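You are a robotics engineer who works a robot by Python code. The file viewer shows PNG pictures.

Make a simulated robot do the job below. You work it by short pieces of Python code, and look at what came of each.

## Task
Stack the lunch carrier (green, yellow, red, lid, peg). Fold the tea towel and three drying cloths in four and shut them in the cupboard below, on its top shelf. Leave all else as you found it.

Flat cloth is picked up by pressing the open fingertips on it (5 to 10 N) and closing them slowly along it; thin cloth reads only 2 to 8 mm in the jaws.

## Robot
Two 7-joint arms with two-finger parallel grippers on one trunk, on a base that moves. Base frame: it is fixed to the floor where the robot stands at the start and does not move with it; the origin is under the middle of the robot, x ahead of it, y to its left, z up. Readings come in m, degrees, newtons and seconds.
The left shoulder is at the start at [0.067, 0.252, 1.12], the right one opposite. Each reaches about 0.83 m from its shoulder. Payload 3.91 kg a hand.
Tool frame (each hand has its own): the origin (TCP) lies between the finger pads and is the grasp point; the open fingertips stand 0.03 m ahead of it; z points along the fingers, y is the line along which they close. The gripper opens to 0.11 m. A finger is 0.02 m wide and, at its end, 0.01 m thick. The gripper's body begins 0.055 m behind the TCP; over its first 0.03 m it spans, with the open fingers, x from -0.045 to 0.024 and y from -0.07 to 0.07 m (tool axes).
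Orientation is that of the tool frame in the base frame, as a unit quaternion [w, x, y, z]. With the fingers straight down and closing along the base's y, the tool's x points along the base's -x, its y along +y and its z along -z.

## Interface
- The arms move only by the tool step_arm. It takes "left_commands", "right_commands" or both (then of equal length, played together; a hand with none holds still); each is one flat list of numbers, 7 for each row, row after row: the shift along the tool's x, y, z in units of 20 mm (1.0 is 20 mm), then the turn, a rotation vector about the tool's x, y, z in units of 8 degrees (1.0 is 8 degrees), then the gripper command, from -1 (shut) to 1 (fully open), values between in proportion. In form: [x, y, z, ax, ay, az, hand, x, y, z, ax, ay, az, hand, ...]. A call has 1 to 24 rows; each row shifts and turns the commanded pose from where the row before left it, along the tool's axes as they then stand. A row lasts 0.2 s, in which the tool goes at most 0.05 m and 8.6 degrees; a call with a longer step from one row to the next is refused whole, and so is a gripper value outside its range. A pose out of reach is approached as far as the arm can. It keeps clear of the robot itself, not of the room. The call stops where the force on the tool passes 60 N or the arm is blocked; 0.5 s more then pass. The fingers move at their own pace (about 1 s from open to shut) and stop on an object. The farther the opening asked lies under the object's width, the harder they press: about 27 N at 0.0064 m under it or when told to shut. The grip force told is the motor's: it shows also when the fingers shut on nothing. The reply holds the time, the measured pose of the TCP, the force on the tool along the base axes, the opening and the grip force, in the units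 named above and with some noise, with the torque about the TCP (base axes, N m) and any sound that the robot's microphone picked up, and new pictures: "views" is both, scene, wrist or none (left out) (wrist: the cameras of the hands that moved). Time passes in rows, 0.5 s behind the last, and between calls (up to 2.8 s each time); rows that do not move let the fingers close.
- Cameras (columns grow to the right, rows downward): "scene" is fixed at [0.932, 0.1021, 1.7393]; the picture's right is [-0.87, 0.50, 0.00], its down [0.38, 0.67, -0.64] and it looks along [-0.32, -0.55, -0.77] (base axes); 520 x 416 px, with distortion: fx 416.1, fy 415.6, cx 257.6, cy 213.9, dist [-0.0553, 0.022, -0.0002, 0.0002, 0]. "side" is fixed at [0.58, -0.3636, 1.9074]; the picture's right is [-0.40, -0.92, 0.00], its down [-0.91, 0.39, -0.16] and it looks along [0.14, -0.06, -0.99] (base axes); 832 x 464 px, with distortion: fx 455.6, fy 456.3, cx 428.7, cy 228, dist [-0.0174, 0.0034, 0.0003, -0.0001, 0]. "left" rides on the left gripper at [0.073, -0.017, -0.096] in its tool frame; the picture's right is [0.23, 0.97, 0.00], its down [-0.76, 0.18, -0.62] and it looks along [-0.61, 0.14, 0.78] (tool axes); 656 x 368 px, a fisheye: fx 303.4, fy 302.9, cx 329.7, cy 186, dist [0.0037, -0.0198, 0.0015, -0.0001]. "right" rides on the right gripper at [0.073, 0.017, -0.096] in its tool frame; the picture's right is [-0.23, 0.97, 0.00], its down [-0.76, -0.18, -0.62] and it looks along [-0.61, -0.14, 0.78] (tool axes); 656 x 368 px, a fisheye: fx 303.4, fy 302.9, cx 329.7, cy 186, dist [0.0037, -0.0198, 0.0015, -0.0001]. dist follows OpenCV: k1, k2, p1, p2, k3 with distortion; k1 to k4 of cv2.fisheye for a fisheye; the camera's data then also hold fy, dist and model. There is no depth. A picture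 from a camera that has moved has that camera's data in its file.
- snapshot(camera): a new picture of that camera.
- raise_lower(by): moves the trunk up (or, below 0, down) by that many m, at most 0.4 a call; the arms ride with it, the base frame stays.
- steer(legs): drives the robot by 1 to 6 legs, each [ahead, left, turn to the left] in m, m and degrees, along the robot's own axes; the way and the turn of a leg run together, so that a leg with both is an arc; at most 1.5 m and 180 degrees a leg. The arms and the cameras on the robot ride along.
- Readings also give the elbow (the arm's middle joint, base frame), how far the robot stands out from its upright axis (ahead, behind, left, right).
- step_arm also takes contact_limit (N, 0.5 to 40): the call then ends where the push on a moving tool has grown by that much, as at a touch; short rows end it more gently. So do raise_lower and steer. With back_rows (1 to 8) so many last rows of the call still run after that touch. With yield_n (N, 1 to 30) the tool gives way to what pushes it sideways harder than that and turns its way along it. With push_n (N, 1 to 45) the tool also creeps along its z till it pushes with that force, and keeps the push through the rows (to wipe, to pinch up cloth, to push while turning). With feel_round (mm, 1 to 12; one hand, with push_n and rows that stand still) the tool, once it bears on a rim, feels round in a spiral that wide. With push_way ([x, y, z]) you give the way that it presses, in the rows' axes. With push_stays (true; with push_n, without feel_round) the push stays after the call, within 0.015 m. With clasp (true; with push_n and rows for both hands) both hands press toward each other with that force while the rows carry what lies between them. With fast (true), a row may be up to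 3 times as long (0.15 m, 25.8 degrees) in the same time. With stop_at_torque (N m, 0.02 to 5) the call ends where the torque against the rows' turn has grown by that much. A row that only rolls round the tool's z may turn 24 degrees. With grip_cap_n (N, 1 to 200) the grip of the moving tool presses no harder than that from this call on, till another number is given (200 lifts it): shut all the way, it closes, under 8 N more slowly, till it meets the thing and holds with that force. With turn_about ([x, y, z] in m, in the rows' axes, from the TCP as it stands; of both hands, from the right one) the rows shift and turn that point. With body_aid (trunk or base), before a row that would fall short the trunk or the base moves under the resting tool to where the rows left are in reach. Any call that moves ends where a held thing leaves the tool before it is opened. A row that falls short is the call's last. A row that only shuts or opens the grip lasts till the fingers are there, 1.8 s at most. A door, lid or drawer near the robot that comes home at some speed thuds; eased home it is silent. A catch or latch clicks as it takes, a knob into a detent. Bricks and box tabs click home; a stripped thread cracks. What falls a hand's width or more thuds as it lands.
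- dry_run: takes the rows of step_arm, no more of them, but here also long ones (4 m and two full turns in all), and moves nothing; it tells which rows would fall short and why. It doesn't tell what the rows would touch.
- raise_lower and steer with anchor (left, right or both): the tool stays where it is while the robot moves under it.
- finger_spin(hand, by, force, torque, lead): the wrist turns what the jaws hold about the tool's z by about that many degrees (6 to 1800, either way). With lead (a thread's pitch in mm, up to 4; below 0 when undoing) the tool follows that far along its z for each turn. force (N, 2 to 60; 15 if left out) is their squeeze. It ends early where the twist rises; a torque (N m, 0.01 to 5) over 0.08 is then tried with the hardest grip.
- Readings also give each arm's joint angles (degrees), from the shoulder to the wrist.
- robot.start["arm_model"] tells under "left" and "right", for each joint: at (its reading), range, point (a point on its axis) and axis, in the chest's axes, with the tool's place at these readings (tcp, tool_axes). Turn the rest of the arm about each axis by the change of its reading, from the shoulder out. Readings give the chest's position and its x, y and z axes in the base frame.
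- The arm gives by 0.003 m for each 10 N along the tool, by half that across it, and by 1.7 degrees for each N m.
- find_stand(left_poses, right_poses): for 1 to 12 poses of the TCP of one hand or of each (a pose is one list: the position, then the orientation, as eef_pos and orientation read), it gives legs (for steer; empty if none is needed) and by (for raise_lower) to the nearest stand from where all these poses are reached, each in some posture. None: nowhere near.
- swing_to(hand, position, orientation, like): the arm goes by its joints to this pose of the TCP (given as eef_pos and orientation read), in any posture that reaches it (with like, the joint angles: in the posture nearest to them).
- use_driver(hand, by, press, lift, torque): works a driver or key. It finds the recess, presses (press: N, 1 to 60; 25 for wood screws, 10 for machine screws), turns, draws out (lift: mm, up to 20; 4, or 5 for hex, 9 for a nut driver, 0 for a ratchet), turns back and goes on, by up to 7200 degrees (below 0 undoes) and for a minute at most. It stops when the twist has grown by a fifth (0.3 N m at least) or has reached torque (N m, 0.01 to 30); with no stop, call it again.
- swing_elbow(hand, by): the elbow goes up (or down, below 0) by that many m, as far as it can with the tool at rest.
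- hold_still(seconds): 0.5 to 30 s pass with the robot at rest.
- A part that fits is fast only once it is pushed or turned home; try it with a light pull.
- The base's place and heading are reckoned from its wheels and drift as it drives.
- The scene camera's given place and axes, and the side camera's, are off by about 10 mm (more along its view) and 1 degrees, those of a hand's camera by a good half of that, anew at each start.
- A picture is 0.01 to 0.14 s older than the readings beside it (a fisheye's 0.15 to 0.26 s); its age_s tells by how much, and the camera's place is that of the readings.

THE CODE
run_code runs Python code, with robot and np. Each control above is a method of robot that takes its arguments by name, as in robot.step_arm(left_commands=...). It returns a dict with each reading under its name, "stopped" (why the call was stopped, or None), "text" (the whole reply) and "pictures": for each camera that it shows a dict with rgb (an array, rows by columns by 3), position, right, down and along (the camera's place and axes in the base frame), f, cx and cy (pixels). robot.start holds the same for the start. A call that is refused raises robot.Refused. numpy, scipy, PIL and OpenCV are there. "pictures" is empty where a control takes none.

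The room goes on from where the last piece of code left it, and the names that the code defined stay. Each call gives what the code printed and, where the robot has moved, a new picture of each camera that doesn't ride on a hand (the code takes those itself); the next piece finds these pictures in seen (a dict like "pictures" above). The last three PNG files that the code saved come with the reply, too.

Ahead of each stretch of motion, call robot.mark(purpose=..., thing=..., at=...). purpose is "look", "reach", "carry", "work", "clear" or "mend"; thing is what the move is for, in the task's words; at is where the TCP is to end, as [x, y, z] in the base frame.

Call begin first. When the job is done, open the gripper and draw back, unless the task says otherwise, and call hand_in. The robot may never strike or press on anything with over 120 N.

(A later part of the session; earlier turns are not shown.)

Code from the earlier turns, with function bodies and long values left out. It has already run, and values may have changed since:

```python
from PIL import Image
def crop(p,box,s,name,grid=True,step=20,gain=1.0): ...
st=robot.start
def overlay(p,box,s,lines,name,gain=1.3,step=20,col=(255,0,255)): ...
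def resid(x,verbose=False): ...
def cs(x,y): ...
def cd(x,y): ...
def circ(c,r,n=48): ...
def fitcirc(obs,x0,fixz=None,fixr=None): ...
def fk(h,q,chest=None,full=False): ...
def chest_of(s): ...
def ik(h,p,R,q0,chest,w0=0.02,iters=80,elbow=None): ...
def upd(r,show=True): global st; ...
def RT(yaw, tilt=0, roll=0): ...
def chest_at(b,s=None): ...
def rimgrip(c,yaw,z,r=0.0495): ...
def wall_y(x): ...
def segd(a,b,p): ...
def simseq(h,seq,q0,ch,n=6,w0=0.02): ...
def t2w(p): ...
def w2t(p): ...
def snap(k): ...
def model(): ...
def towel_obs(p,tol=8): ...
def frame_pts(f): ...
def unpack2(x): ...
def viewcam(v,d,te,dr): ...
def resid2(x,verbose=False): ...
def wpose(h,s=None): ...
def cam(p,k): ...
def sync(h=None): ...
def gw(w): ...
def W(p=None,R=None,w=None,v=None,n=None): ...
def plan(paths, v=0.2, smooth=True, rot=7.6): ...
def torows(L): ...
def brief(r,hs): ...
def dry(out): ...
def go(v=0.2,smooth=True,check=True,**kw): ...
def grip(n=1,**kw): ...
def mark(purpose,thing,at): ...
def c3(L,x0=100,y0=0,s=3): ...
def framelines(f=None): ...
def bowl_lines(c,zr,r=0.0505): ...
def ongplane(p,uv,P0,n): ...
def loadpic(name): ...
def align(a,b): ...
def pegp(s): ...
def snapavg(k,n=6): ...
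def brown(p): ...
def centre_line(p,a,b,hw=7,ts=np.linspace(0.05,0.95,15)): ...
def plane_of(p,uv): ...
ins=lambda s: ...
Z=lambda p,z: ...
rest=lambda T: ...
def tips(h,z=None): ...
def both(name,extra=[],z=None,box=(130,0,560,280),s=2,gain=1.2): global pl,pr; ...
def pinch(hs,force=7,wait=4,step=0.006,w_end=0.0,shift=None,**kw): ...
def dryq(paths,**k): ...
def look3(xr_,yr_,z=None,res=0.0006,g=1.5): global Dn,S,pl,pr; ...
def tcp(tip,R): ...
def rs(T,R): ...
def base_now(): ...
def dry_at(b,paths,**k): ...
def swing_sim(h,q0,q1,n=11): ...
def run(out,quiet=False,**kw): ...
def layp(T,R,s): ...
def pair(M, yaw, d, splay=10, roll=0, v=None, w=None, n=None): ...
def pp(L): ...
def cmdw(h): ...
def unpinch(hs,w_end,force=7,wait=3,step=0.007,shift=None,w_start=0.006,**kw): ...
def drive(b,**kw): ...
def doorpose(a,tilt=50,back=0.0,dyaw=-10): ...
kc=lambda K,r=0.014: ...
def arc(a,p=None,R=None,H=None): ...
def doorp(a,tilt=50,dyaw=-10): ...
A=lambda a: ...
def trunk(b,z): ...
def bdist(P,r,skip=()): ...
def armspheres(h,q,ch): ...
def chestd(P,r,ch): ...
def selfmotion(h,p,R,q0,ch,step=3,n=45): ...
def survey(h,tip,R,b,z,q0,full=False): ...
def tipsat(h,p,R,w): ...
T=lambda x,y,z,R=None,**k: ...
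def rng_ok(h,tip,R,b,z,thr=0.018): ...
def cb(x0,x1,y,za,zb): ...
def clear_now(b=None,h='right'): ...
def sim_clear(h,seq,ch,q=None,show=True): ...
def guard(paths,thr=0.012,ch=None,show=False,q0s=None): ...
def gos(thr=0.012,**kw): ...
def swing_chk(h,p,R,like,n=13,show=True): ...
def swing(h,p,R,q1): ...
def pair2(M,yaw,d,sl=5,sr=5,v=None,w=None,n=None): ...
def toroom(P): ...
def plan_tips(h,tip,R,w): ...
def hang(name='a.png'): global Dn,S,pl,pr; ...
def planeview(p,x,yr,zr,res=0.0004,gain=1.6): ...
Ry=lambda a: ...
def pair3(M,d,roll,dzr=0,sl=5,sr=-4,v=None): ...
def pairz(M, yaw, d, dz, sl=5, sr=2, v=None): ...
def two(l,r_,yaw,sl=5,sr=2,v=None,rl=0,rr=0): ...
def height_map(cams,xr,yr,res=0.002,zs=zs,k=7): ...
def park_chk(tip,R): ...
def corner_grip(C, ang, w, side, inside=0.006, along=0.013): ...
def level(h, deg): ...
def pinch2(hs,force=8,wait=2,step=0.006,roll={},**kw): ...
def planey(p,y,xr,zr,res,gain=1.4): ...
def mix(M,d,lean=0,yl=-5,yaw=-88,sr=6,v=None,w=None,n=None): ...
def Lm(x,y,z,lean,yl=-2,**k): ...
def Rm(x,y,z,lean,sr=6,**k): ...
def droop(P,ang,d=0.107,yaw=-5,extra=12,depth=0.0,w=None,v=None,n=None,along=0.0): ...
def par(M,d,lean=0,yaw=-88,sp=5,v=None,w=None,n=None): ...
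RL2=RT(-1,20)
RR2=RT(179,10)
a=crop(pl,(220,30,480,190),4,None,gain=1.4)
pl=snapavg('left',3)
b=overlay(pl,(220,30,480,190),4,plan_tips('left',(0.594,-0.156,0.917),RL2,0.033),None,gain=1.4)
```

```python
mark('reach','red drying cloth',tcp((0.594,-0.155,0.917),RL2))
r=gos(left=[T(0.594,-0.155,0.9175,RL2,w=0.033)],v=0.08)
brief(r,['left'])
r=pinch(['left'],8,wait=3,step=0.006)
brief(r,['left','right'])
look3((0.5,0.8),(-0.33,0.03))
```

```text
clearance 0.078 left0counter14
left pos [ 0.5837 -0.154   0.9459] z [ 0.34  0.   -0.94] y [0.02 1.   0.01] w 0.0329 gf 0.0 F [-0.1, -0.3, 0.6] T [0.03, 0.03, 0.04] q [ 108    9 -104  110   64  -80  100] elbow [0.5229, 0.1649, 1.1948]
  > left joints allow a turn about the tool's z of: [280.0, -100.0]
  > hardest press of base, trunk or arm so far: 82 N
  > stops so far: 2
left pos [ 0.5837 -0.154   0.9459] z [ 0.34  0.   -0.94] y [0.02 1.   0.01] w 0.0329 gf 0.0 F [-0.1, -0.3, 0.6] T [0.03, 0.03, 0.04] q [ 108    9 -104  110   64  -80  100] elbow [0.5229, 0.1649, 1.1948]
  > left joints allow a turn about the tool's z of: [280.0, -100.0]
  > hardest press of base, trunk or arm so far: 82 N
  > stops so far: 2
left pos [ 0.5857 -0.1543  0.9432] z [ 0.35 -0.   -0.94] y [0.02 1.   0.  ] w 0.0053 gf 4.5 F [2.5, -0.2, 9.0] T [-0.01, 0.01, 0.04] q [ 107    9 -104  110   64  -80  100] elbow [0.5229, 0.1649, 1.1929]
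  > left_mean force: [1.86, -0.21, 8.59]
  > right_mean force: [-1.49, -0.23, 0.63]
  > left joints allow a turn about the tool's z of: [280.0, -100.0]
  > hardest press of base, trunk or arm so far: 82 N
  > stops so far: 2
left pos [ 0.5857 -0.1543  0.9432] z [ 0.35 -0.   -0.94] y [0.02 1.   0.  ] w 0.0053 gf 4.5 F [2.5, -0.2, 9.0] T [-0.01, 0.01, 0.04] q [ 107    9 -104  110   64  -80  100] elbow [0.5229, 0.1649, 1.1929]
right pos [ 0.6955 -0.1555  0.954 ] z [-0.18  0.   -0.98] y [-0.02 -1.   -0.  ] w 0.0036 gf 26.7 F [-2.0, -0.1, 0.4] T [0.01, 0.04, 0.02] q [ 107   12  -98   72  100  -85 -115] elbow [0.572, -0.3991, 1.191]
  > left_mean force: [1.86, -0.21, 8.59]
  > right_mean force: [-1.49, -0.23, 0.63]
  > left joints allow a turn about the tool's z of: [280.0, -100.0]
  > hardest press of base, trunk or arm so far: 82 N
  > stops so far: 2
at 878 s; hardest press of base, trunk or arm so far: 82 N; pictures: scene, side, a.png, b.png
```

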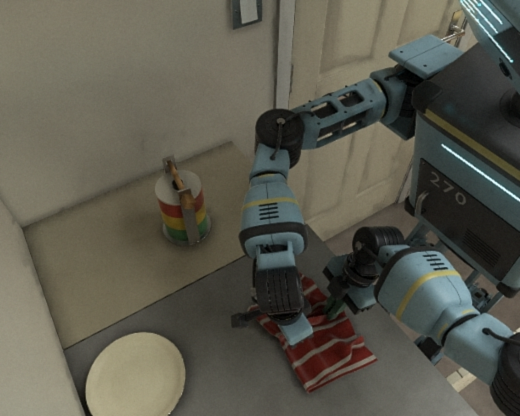

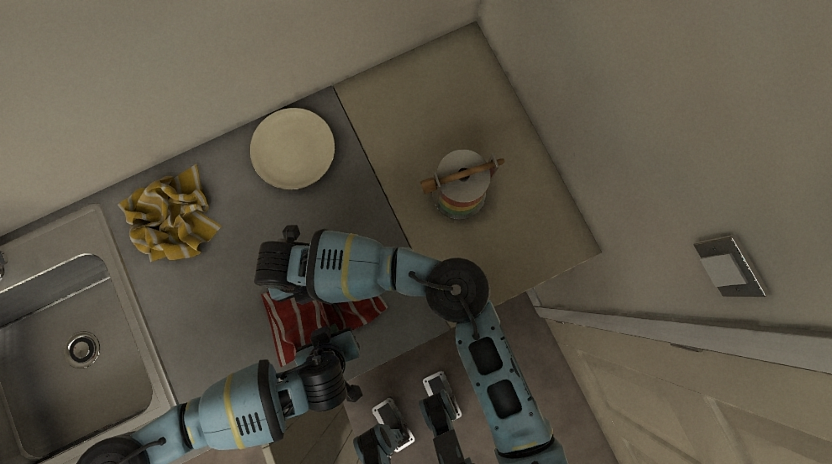

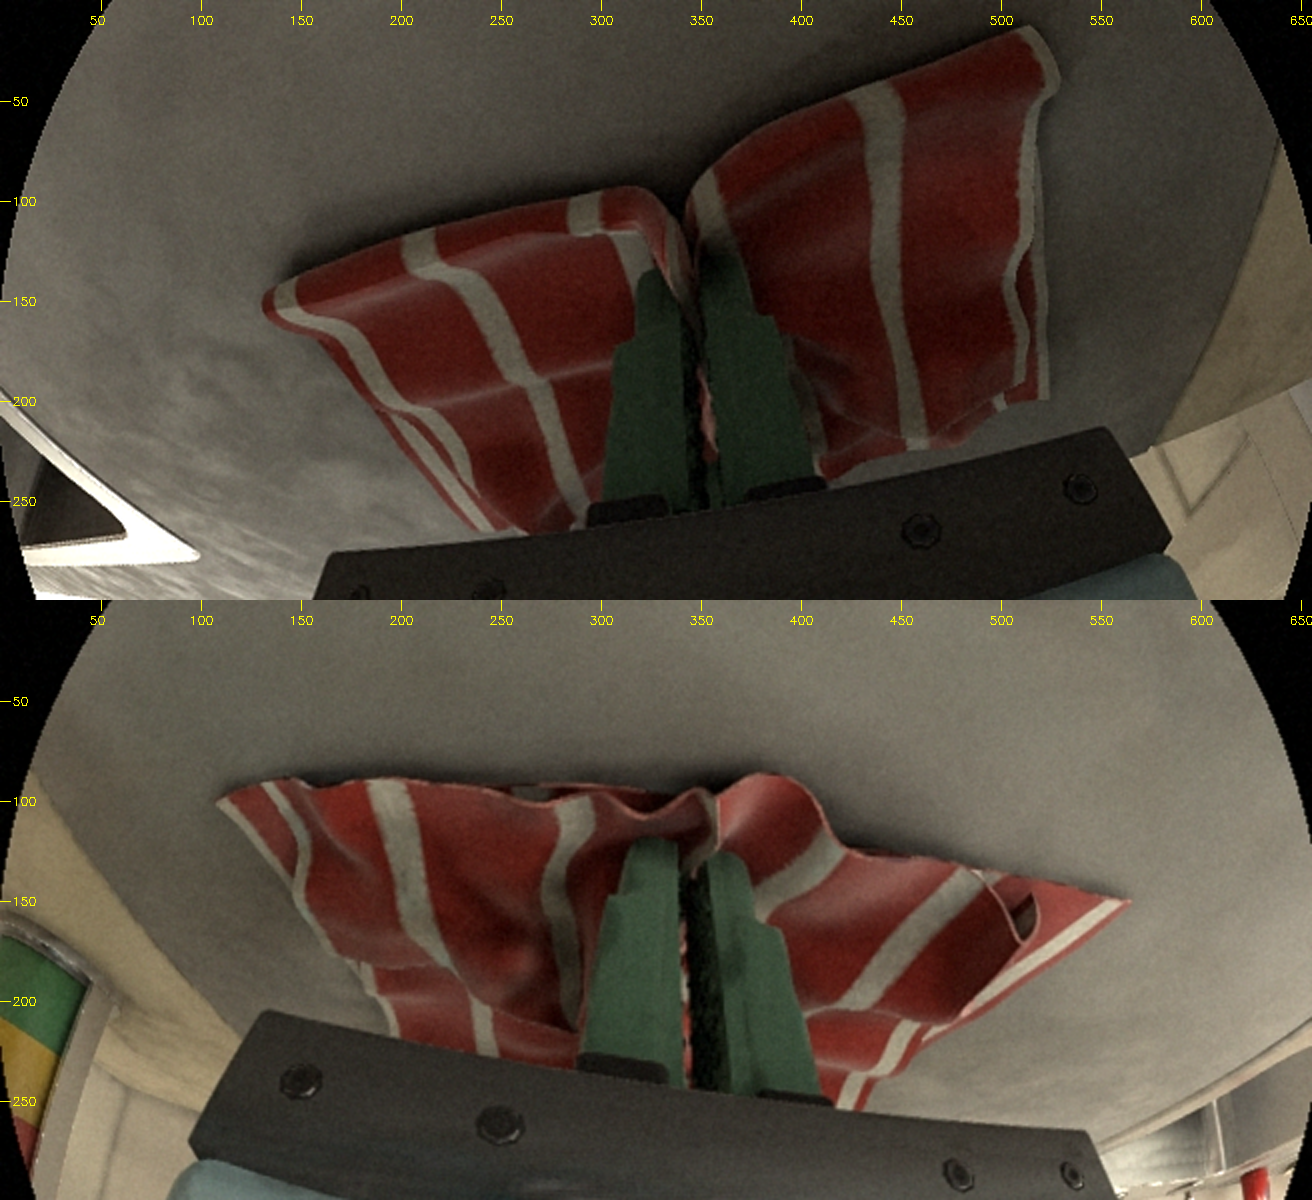

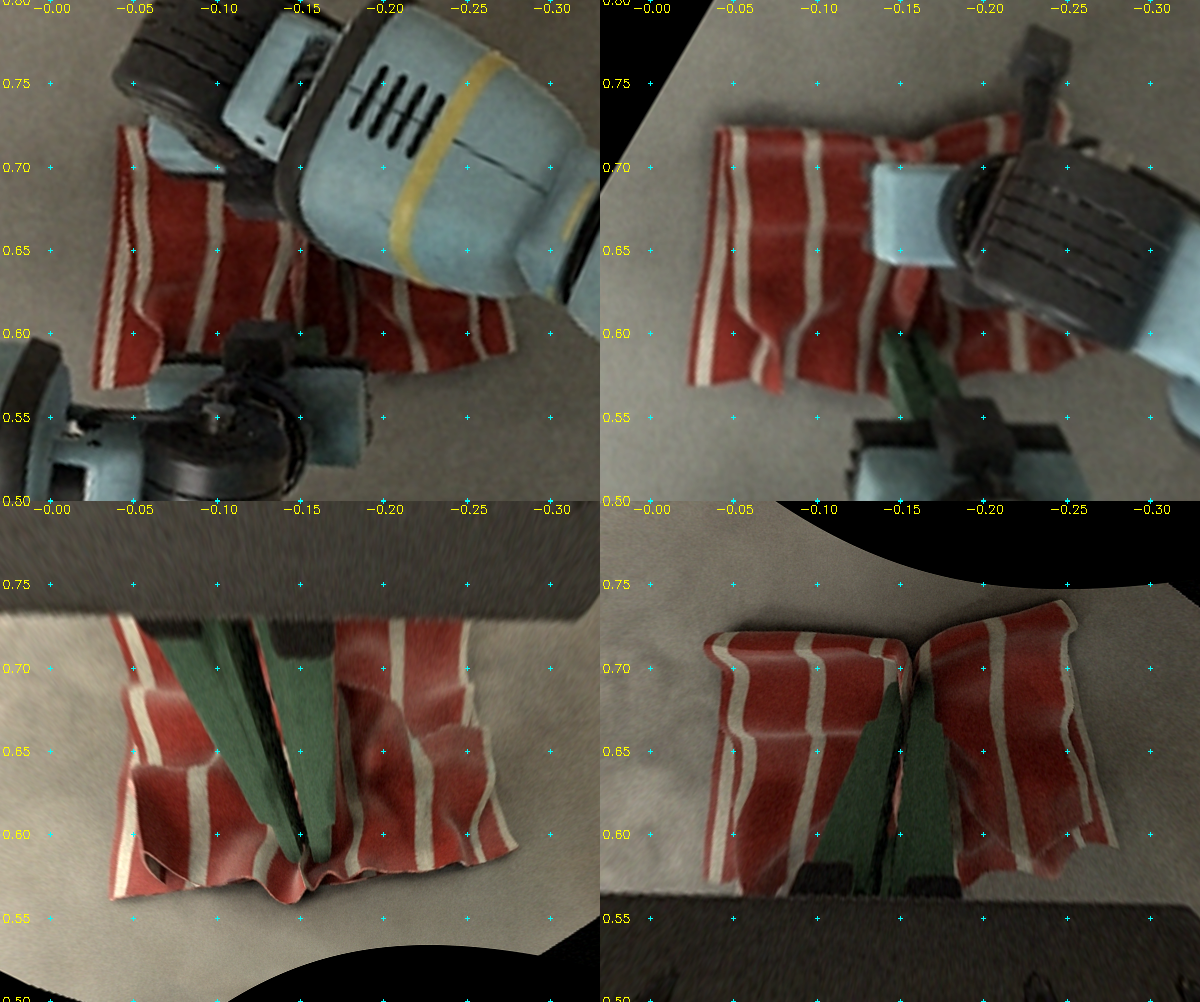

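```python
pa=snapavg('left',4)
mark('work','red drying cloth',tcp((0.596,-0.155,0.935),RL2))
r=gos(left=[T(0.596,-0.155,0.935,RL2)],right=[T(0.69,-0.155,0.937,RR2)],v=0.05)
brief(r,['left','right'])
pb=snapavg('left',4)
Image.fromarray(np.vstack([crop(pa,(200,50,480,170),4.5,None,gain=1.8),crop(pb,(200,50,480,190),4.5,None,gain=1.8)])).save('c.png')
look3((0.5,0.8),(-0.33,0.03))
```

```text
clearance 0.085 left0counter14
left pos [ 0.5848 -0.1542  0.9632] z [ 0.33 -0.   -0.94] y [0.01 1.   0.  ] w 0.0021 gf 27.2 F [0.2, -0.2, 0.5] T [0.03, 0.06, 0.01] q [ 109    9 -102  111   66  -81   99] elbow [0.523, 0.1682, 1.203]
right pos [ 0.6966 -0.1555  0.967 ] z [-0.18  0.01 -0.98] y [-0.02 -1.   -0.  ] w 0.0036 gf 26.9 F [0.3, -0.4, 0.3] T [0.04, 0.04, 0.01] q [ 108   12  -98   72  101  -86 -115] elbow [0.5721, -0.3999, 1.197]
  > left joints allow a turn about the tool's z of: [280.0, -100.0]
  > right joints allow a turn about the tool's z of: [300.0, -50.0]
  > hardest press of base, trunk or arm so far: 82 N
  > stops so far: 2
left pos [ 0.5848 -0.1542  0.9632] z [ 0.33 -0.   -0.94] y [0.01 1.   0.  ] w 0.0021 gf 27.2 F [0.2, -0.2, 0.5] T [0.03, 0.06, 0.01] q [ 109    9 -102  111   66  -81   99] elbow [0.523, 0.1682, 1.203]
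right pos [ 0.6966 -0.1555  0.967 ] z [-0.18  0.01 -0.98] y [-0.02 -1.   -0.  ] w 0.0036 gf 26.9 F [0.3, -0.4, 0.3] T [0.04, 0.04, 0.01] q [ 108   12  -98   72  101  -86 -115] elbow [0.5721, -0.3999, 1.197]
  > left joints allow a turn about the tool's z of: [280.0, -100.0]
  > right joints allow a turn about the tool's z of: [300.0, -50.0]
  > hardest press of base, trunk or arm so far: 82 N
  > stops so far: 2
at 880 s; hardest press of base, trunk or arm so far: 82 N; pictures: scene, side, c.png, a.png, b.png
```

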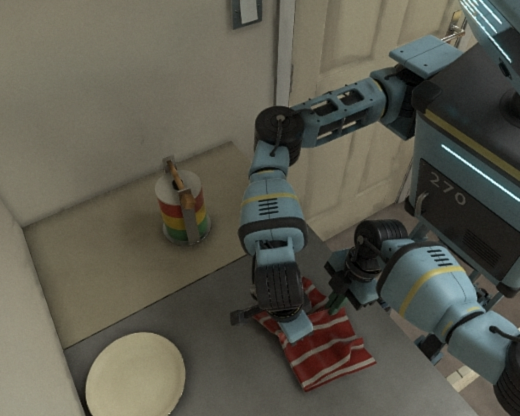

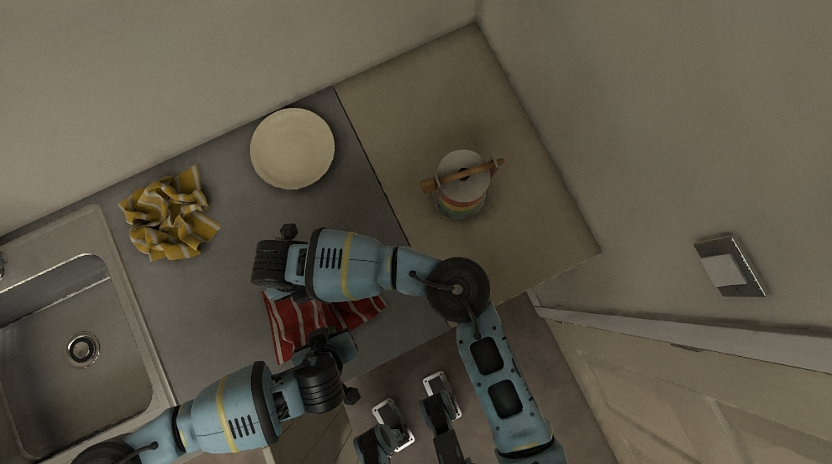

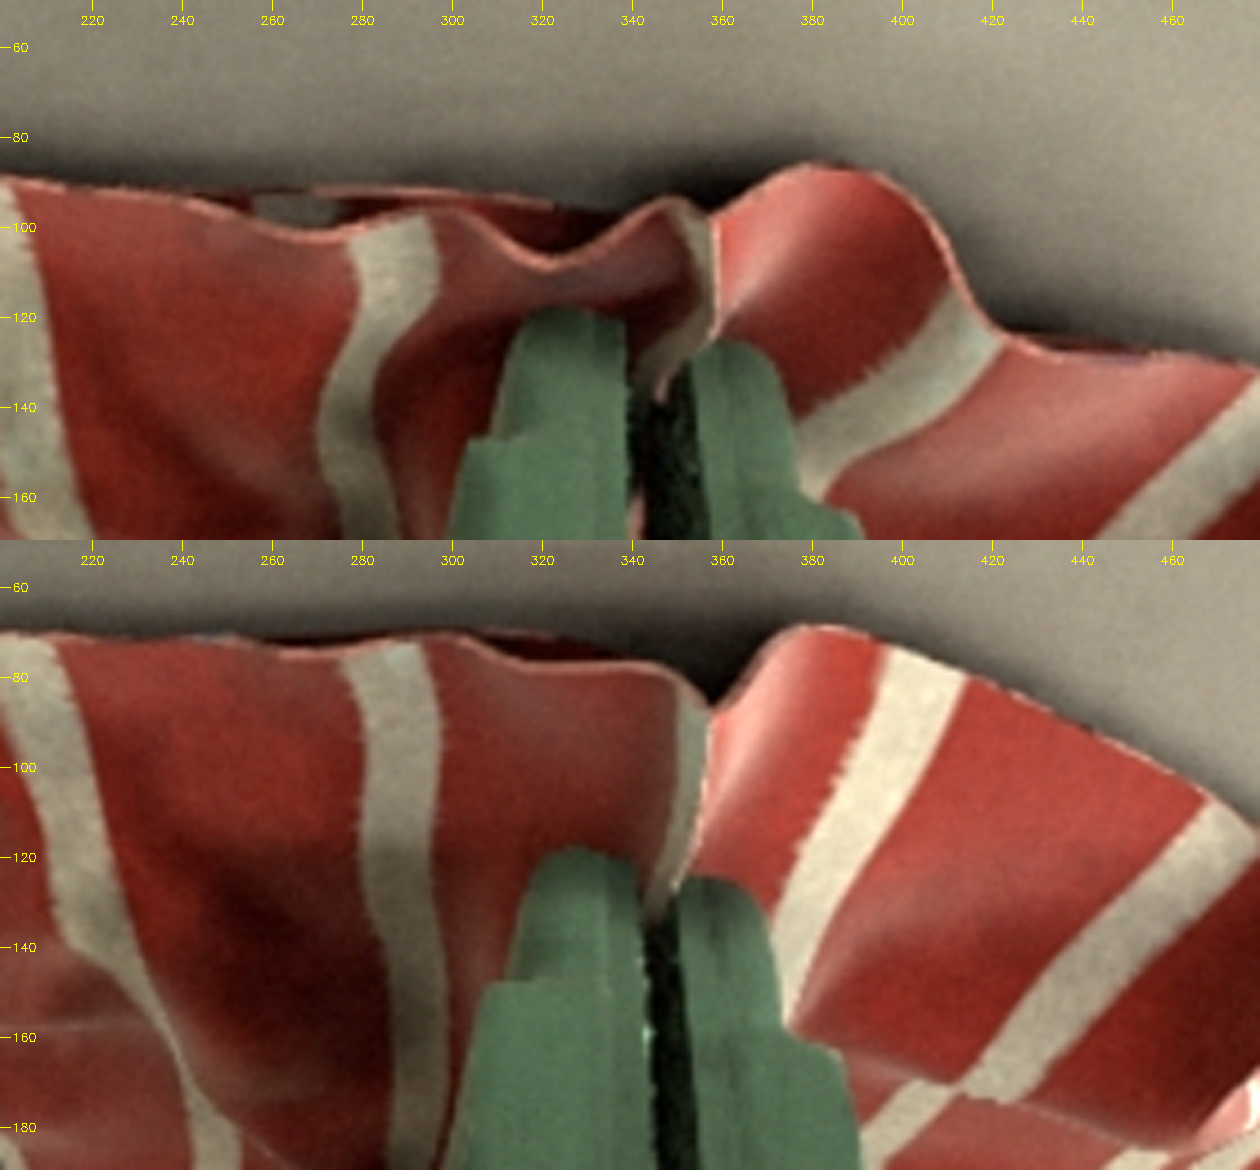

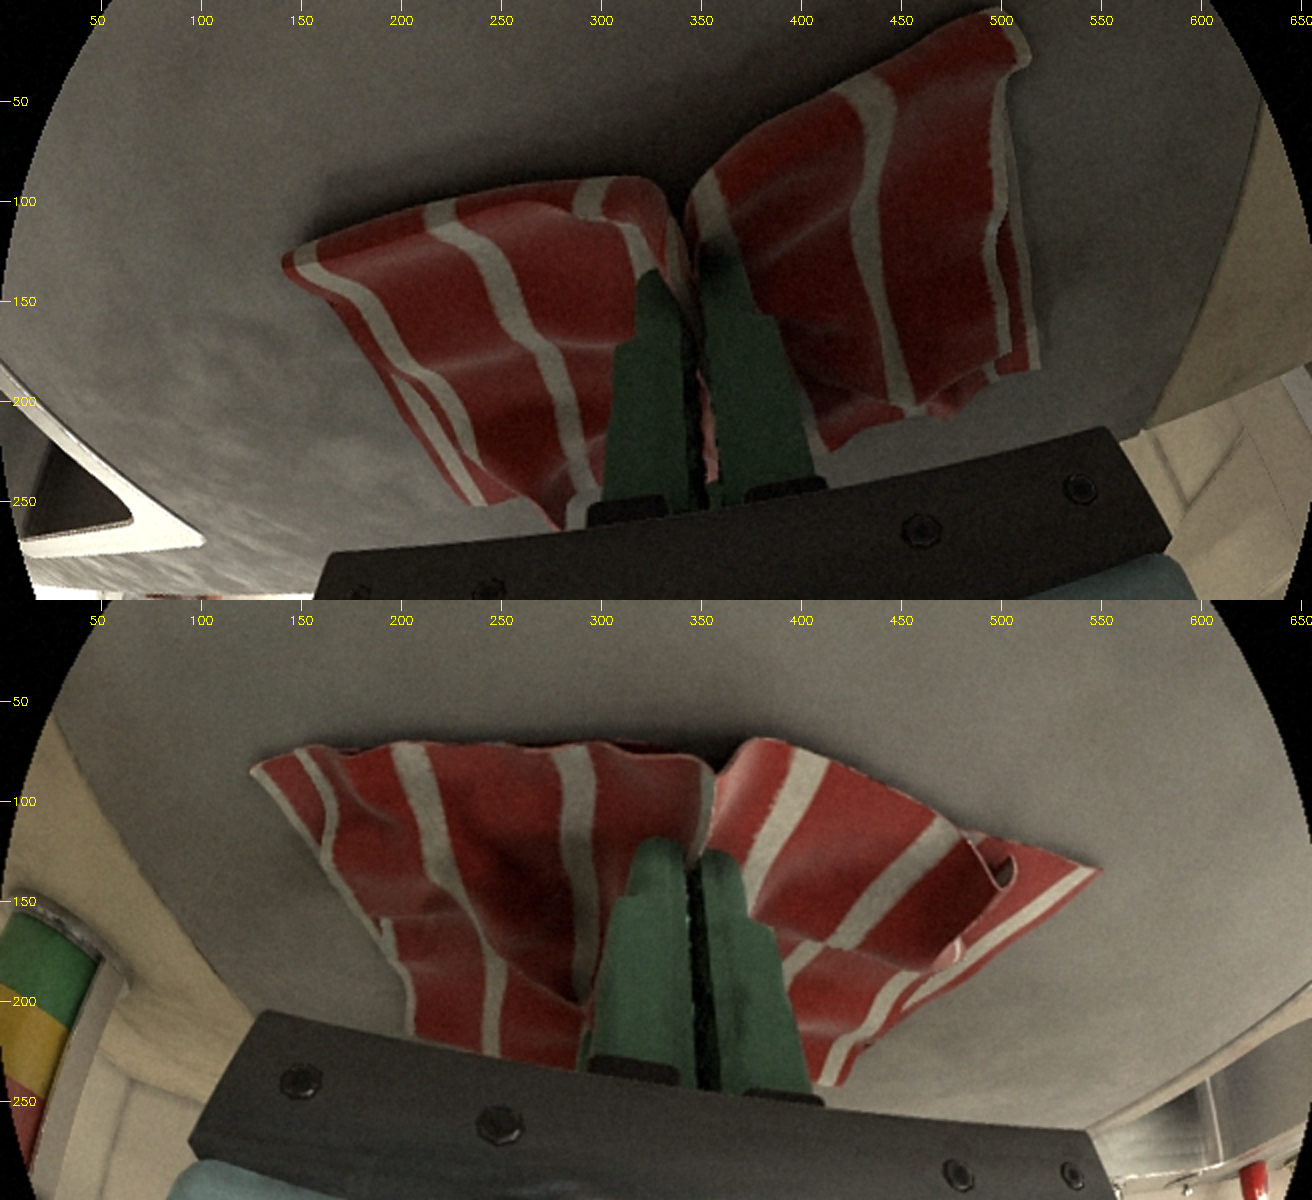

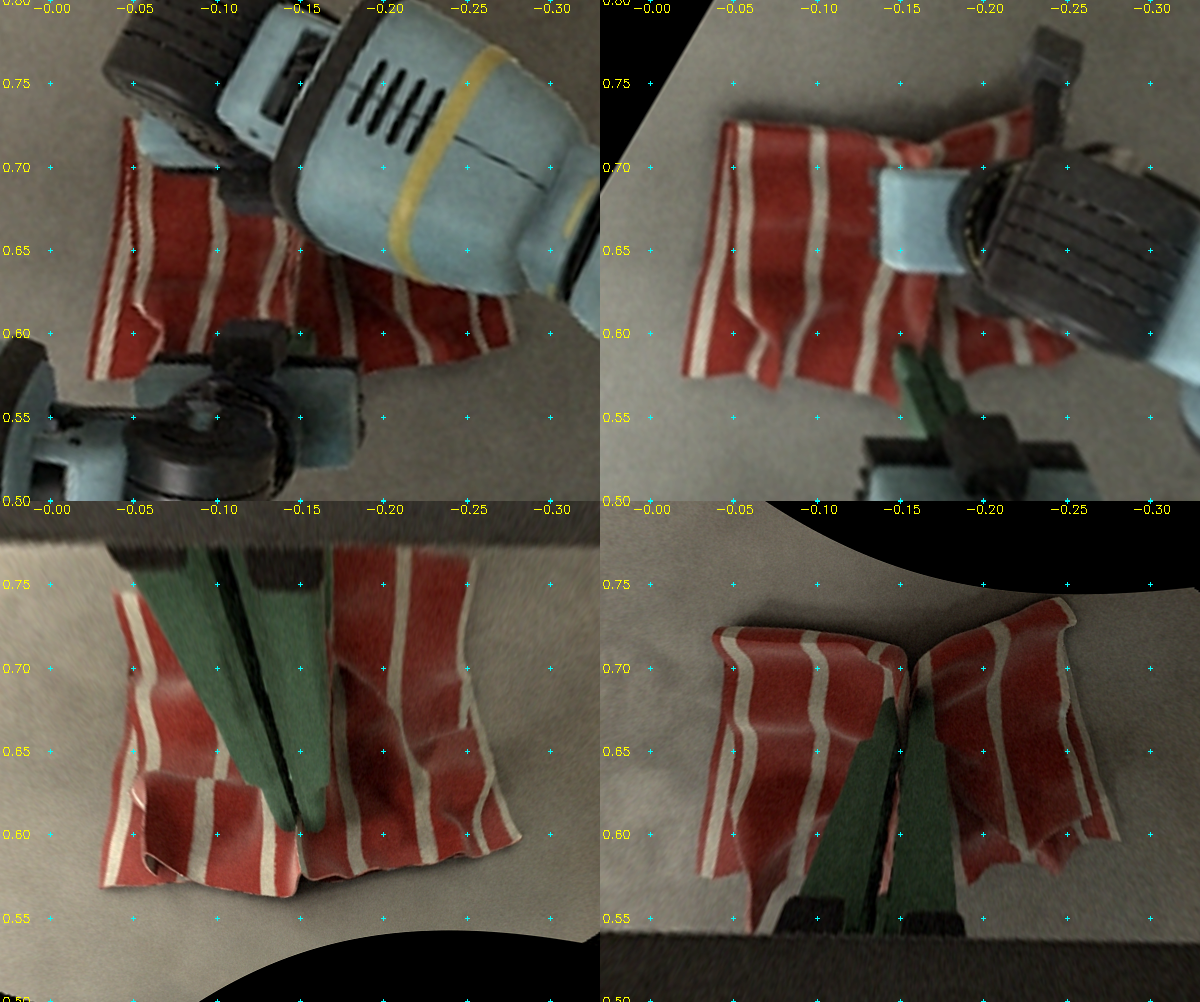

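```python
mark('mend','red drying cloth',tcp((0.596,-0.1545,0.9175),RL2))
r=gos(left=[T(0.596,-0.1545,0.933,RL2,w=0.064,n=4),T(0.596,-0.1545,0.9175,RL2,w=0.064)],right=[T(0.69,-0.155,0.936,RR2),T(0.69,-0.155,0.930,RR2)],v=0.05)
brief(r,['left','right'])
pb=snapavg('left',3)
Image.fromarray(crop(pb,(160,40,520,200),3.5,None,gain=1.8)).save('c.png')
look3((0.5,0.8),(-0.33,0.03))
```

```text
clearance 0.078 left1counter14
left pos [ 0.5838 -0.1537  0.9452] z [ 0.33 -0.   -0.94] y [0.01 1.   0.  ] w 0.0641 gf 0.1 F [0.3, 0.1, 0.8] T [-0.02, 0.08, 0.02] q [ 107    9 -103  110   64  -80  100] elbow [0.5231, 0.167, 1.1912]
right pos [ 0.6967 -0.1556  0.9604] z [-0.18  0.   -0.98] y [-0.02 -1.   -0.  ] w 0.0036 gf 27.2 F [0.3, -0.2, 0.4] T [0.02, 0.02, 0.02] q [ 107   12  -98   72  100  -86 -115] elbow [0.572, -0.4001, 1.193]
  > left joints allow a turn about the tool's z of: [280.0, -100.0]
  > right joints allow a turn about the tool's z of: [300.0, -50.0]
  > hardest press of base, trunk or arm so far: 82 N
  > stops so far: 2
left pos [ 0.5838 -0.1537  0.9452] z [ 0.33 -0.   -0.94] y [0.01 1.   0.  ] w 0.0641 gf 0.1 F [0.3, 0.1, 0.8] T [-0.02, 0.08, 0.02] q [ 107    9 -103  110   64  -80  100] elbow [0.5231, 0.167, 1.1912]
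right pos [ 0.6967 -0.1556  0.9604] z [-0.18  0.   -0.98] y [-0.02 -1.   -0.  ] w 0.0036 gf 27.2 F [0.3, -0.2, 0.4] T [0.02, 0.02, 0.02] q [ 107   12  -98   72  100  -86 -115] elbow [0.572, -0.4001, 1.193]
  > left joints allow a turn about the tool's z of: [280.0, -100.0]
  > right joints allow a turn about the tool's z of: [300.0, -50.0]
  > hardest press of base, trunk or arm so far: 82 N
  > stops so far: 2
at 882 s; hardest press of base, trunk or arm so far: 82 N; pictures: scene, side, c.png, a.png, b.png
```

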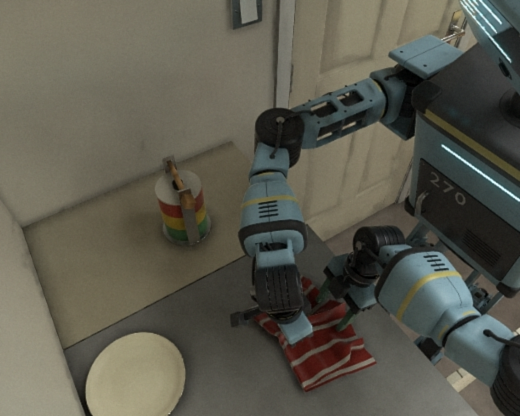

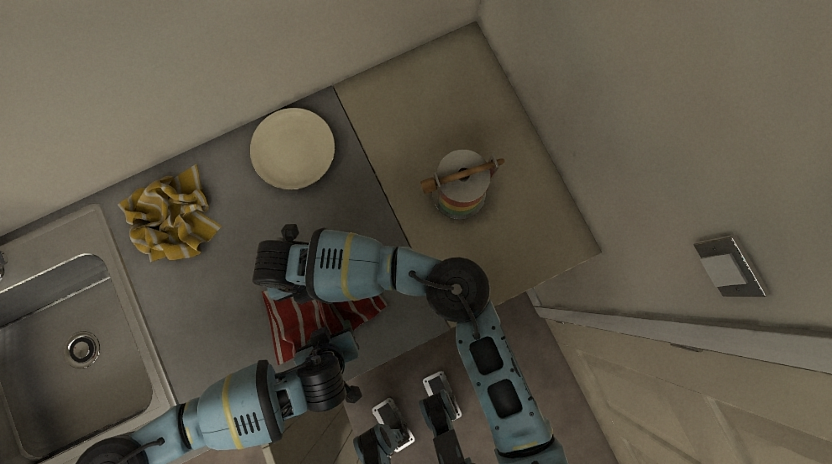

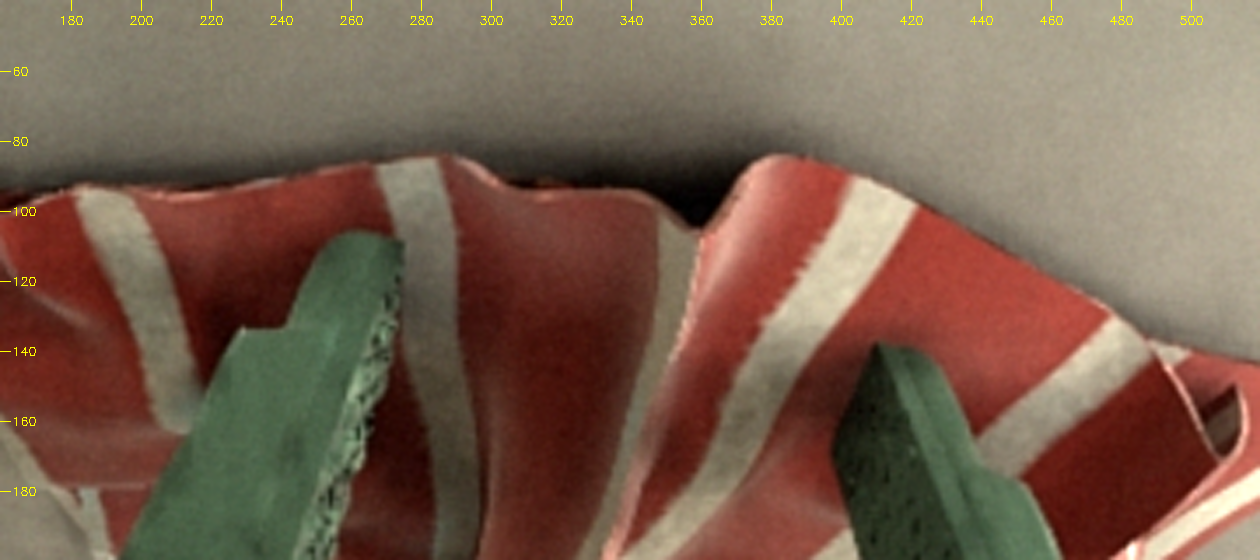

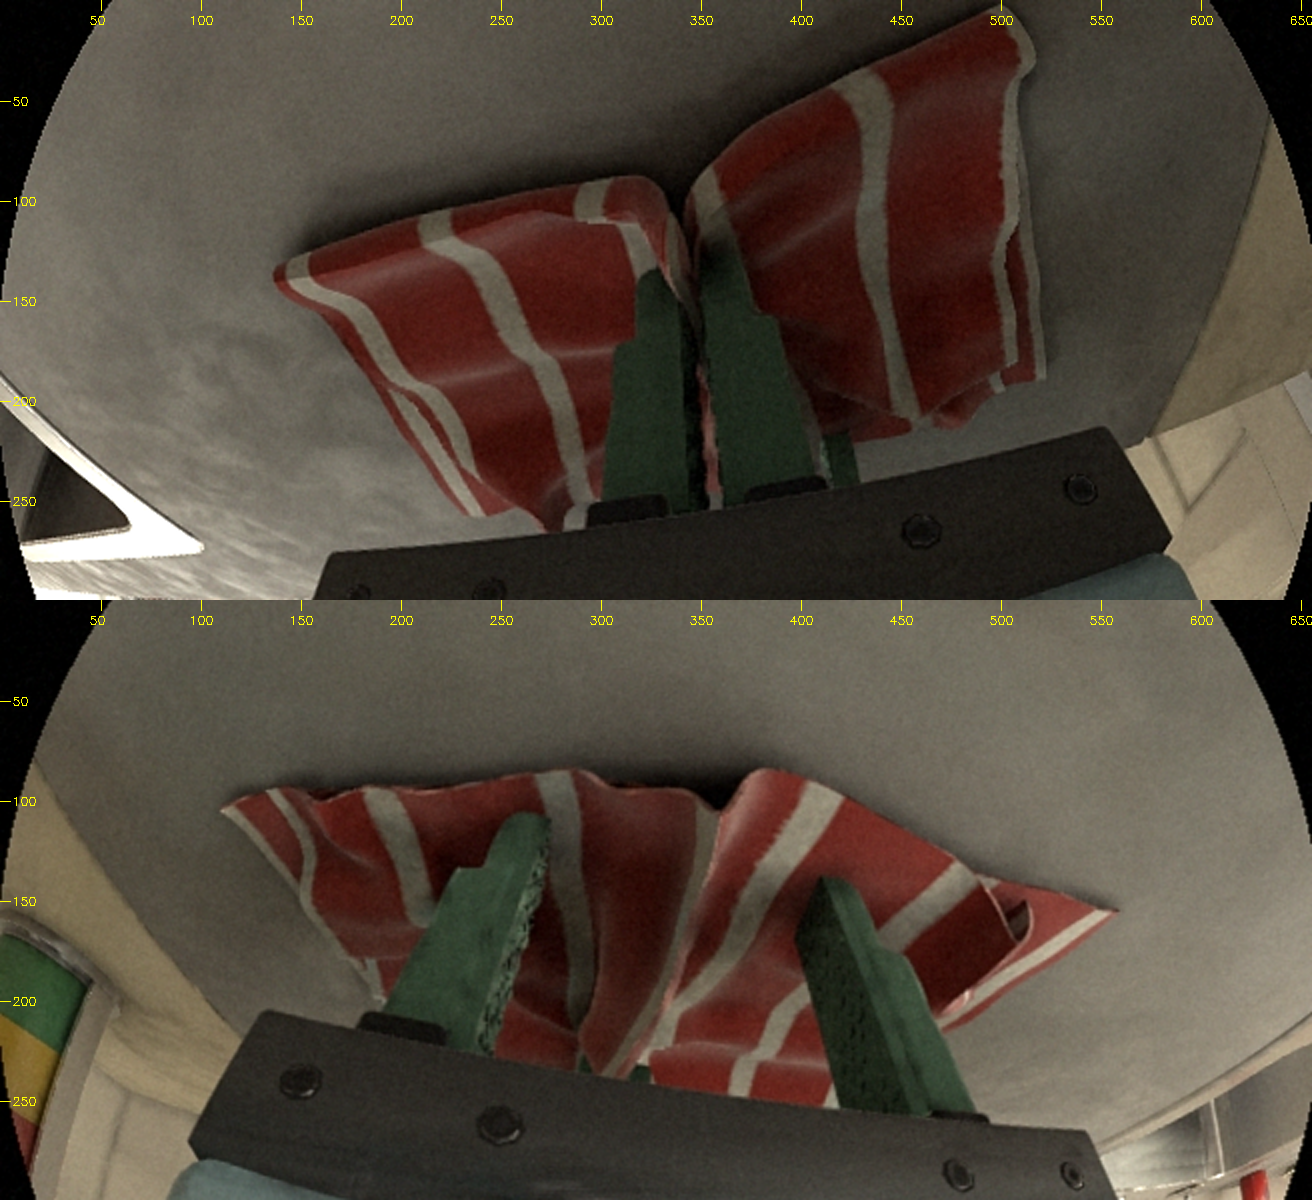

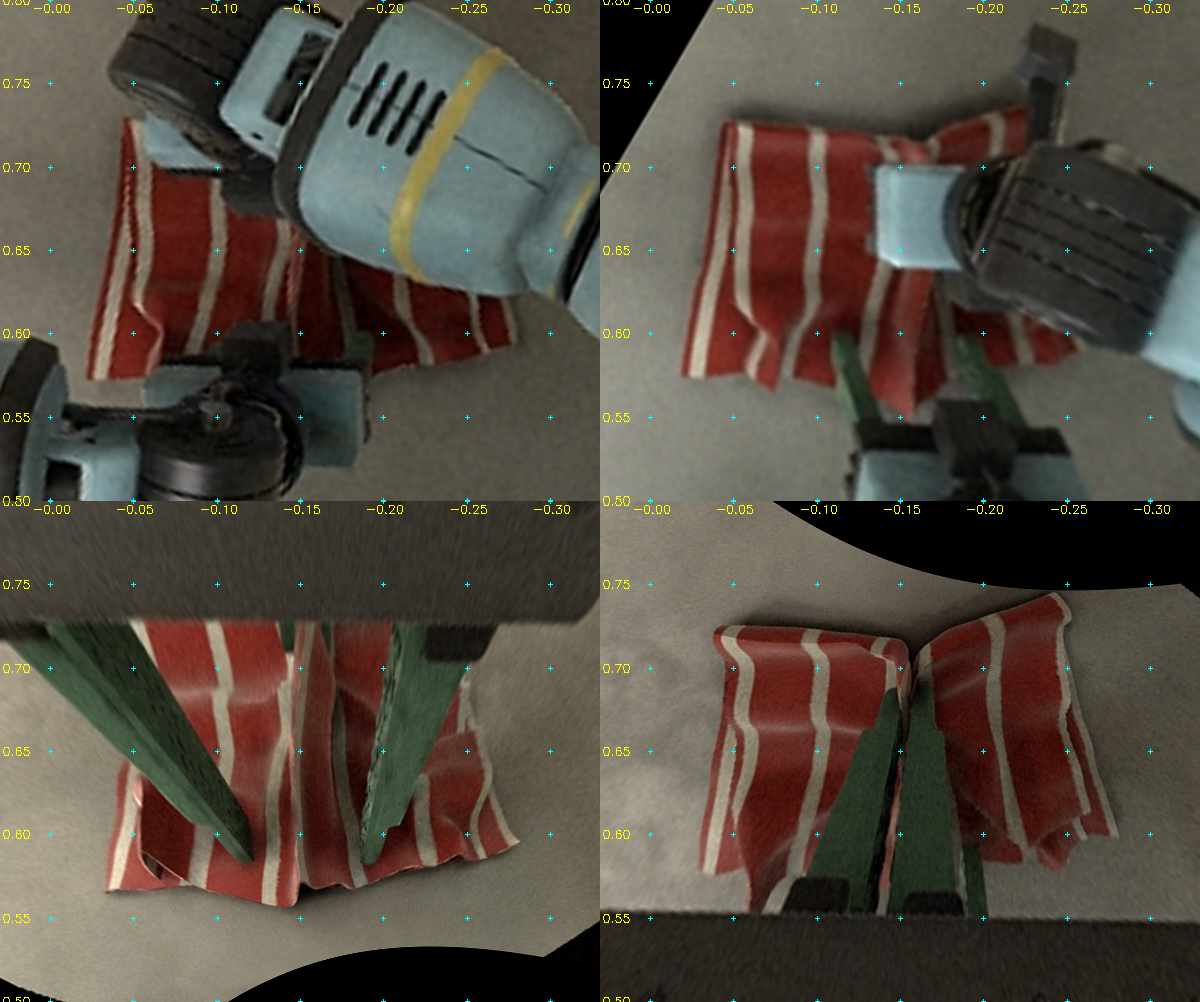

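```python
r=pinch(['left'],8,wait=3,step=0.007)
brief(r,['left'])
pb=snapavg('left',3)
Image.fromarray(crop(pb,(160,40,520,200),3.5,None,gain=1.8)).save('c.png')
look3((0.5,0.8),(-0.33,0.03))
```

```text
left pos [ 0.5861 -0.154   0.9436] z [ 0.34 -0.01 -0.94] y [0.02 1.   0.  ] w 0.0076 gf 7.2 F [0.3, 1.2, 8.6] T [0.03, 0.1, 0.02] q [ 107    9 -103  110   64  -80  100] elbow [0.5228, 0.1671, 1.1881]
  > left_mean force: [0.18, 0.59, 8.28]
  > right_mean force: [0.41, -0.4, 0.47]
  > left joints allow a turn about the tool's z of: [280.0, -100.0]
  > hardest press of base, trunk or arm so far: 82 N
  > stops so far: 2
left pos [ 0.5861 -0.154   0.9436] z [ 0.34 -0.01 -0.94] y [0.02 1.   0.  ] w 0.0076 gf 7.2 F [0.3, 1.2, 8.6] T [0.03, 0.1, 0.02] q [ 107    9 -103  110   64  -80  100] elbow [0.5228, 0.1671, 1.1881]
  > left_mean force: [0.18, 0.59, 8.28]
  > right_mean force: [0.41, -0.4, 0.47]
  > left joints allow a turn about the tool's z of: [280.0, -100.0]
  > hardest press of base, trunk or arm so far: 82 N
  > stops so far: 2
at 892 s; hardest press of base, trunk or arm so far: 82 N; pictures: scene, side, c.png, a.png, b.png
```

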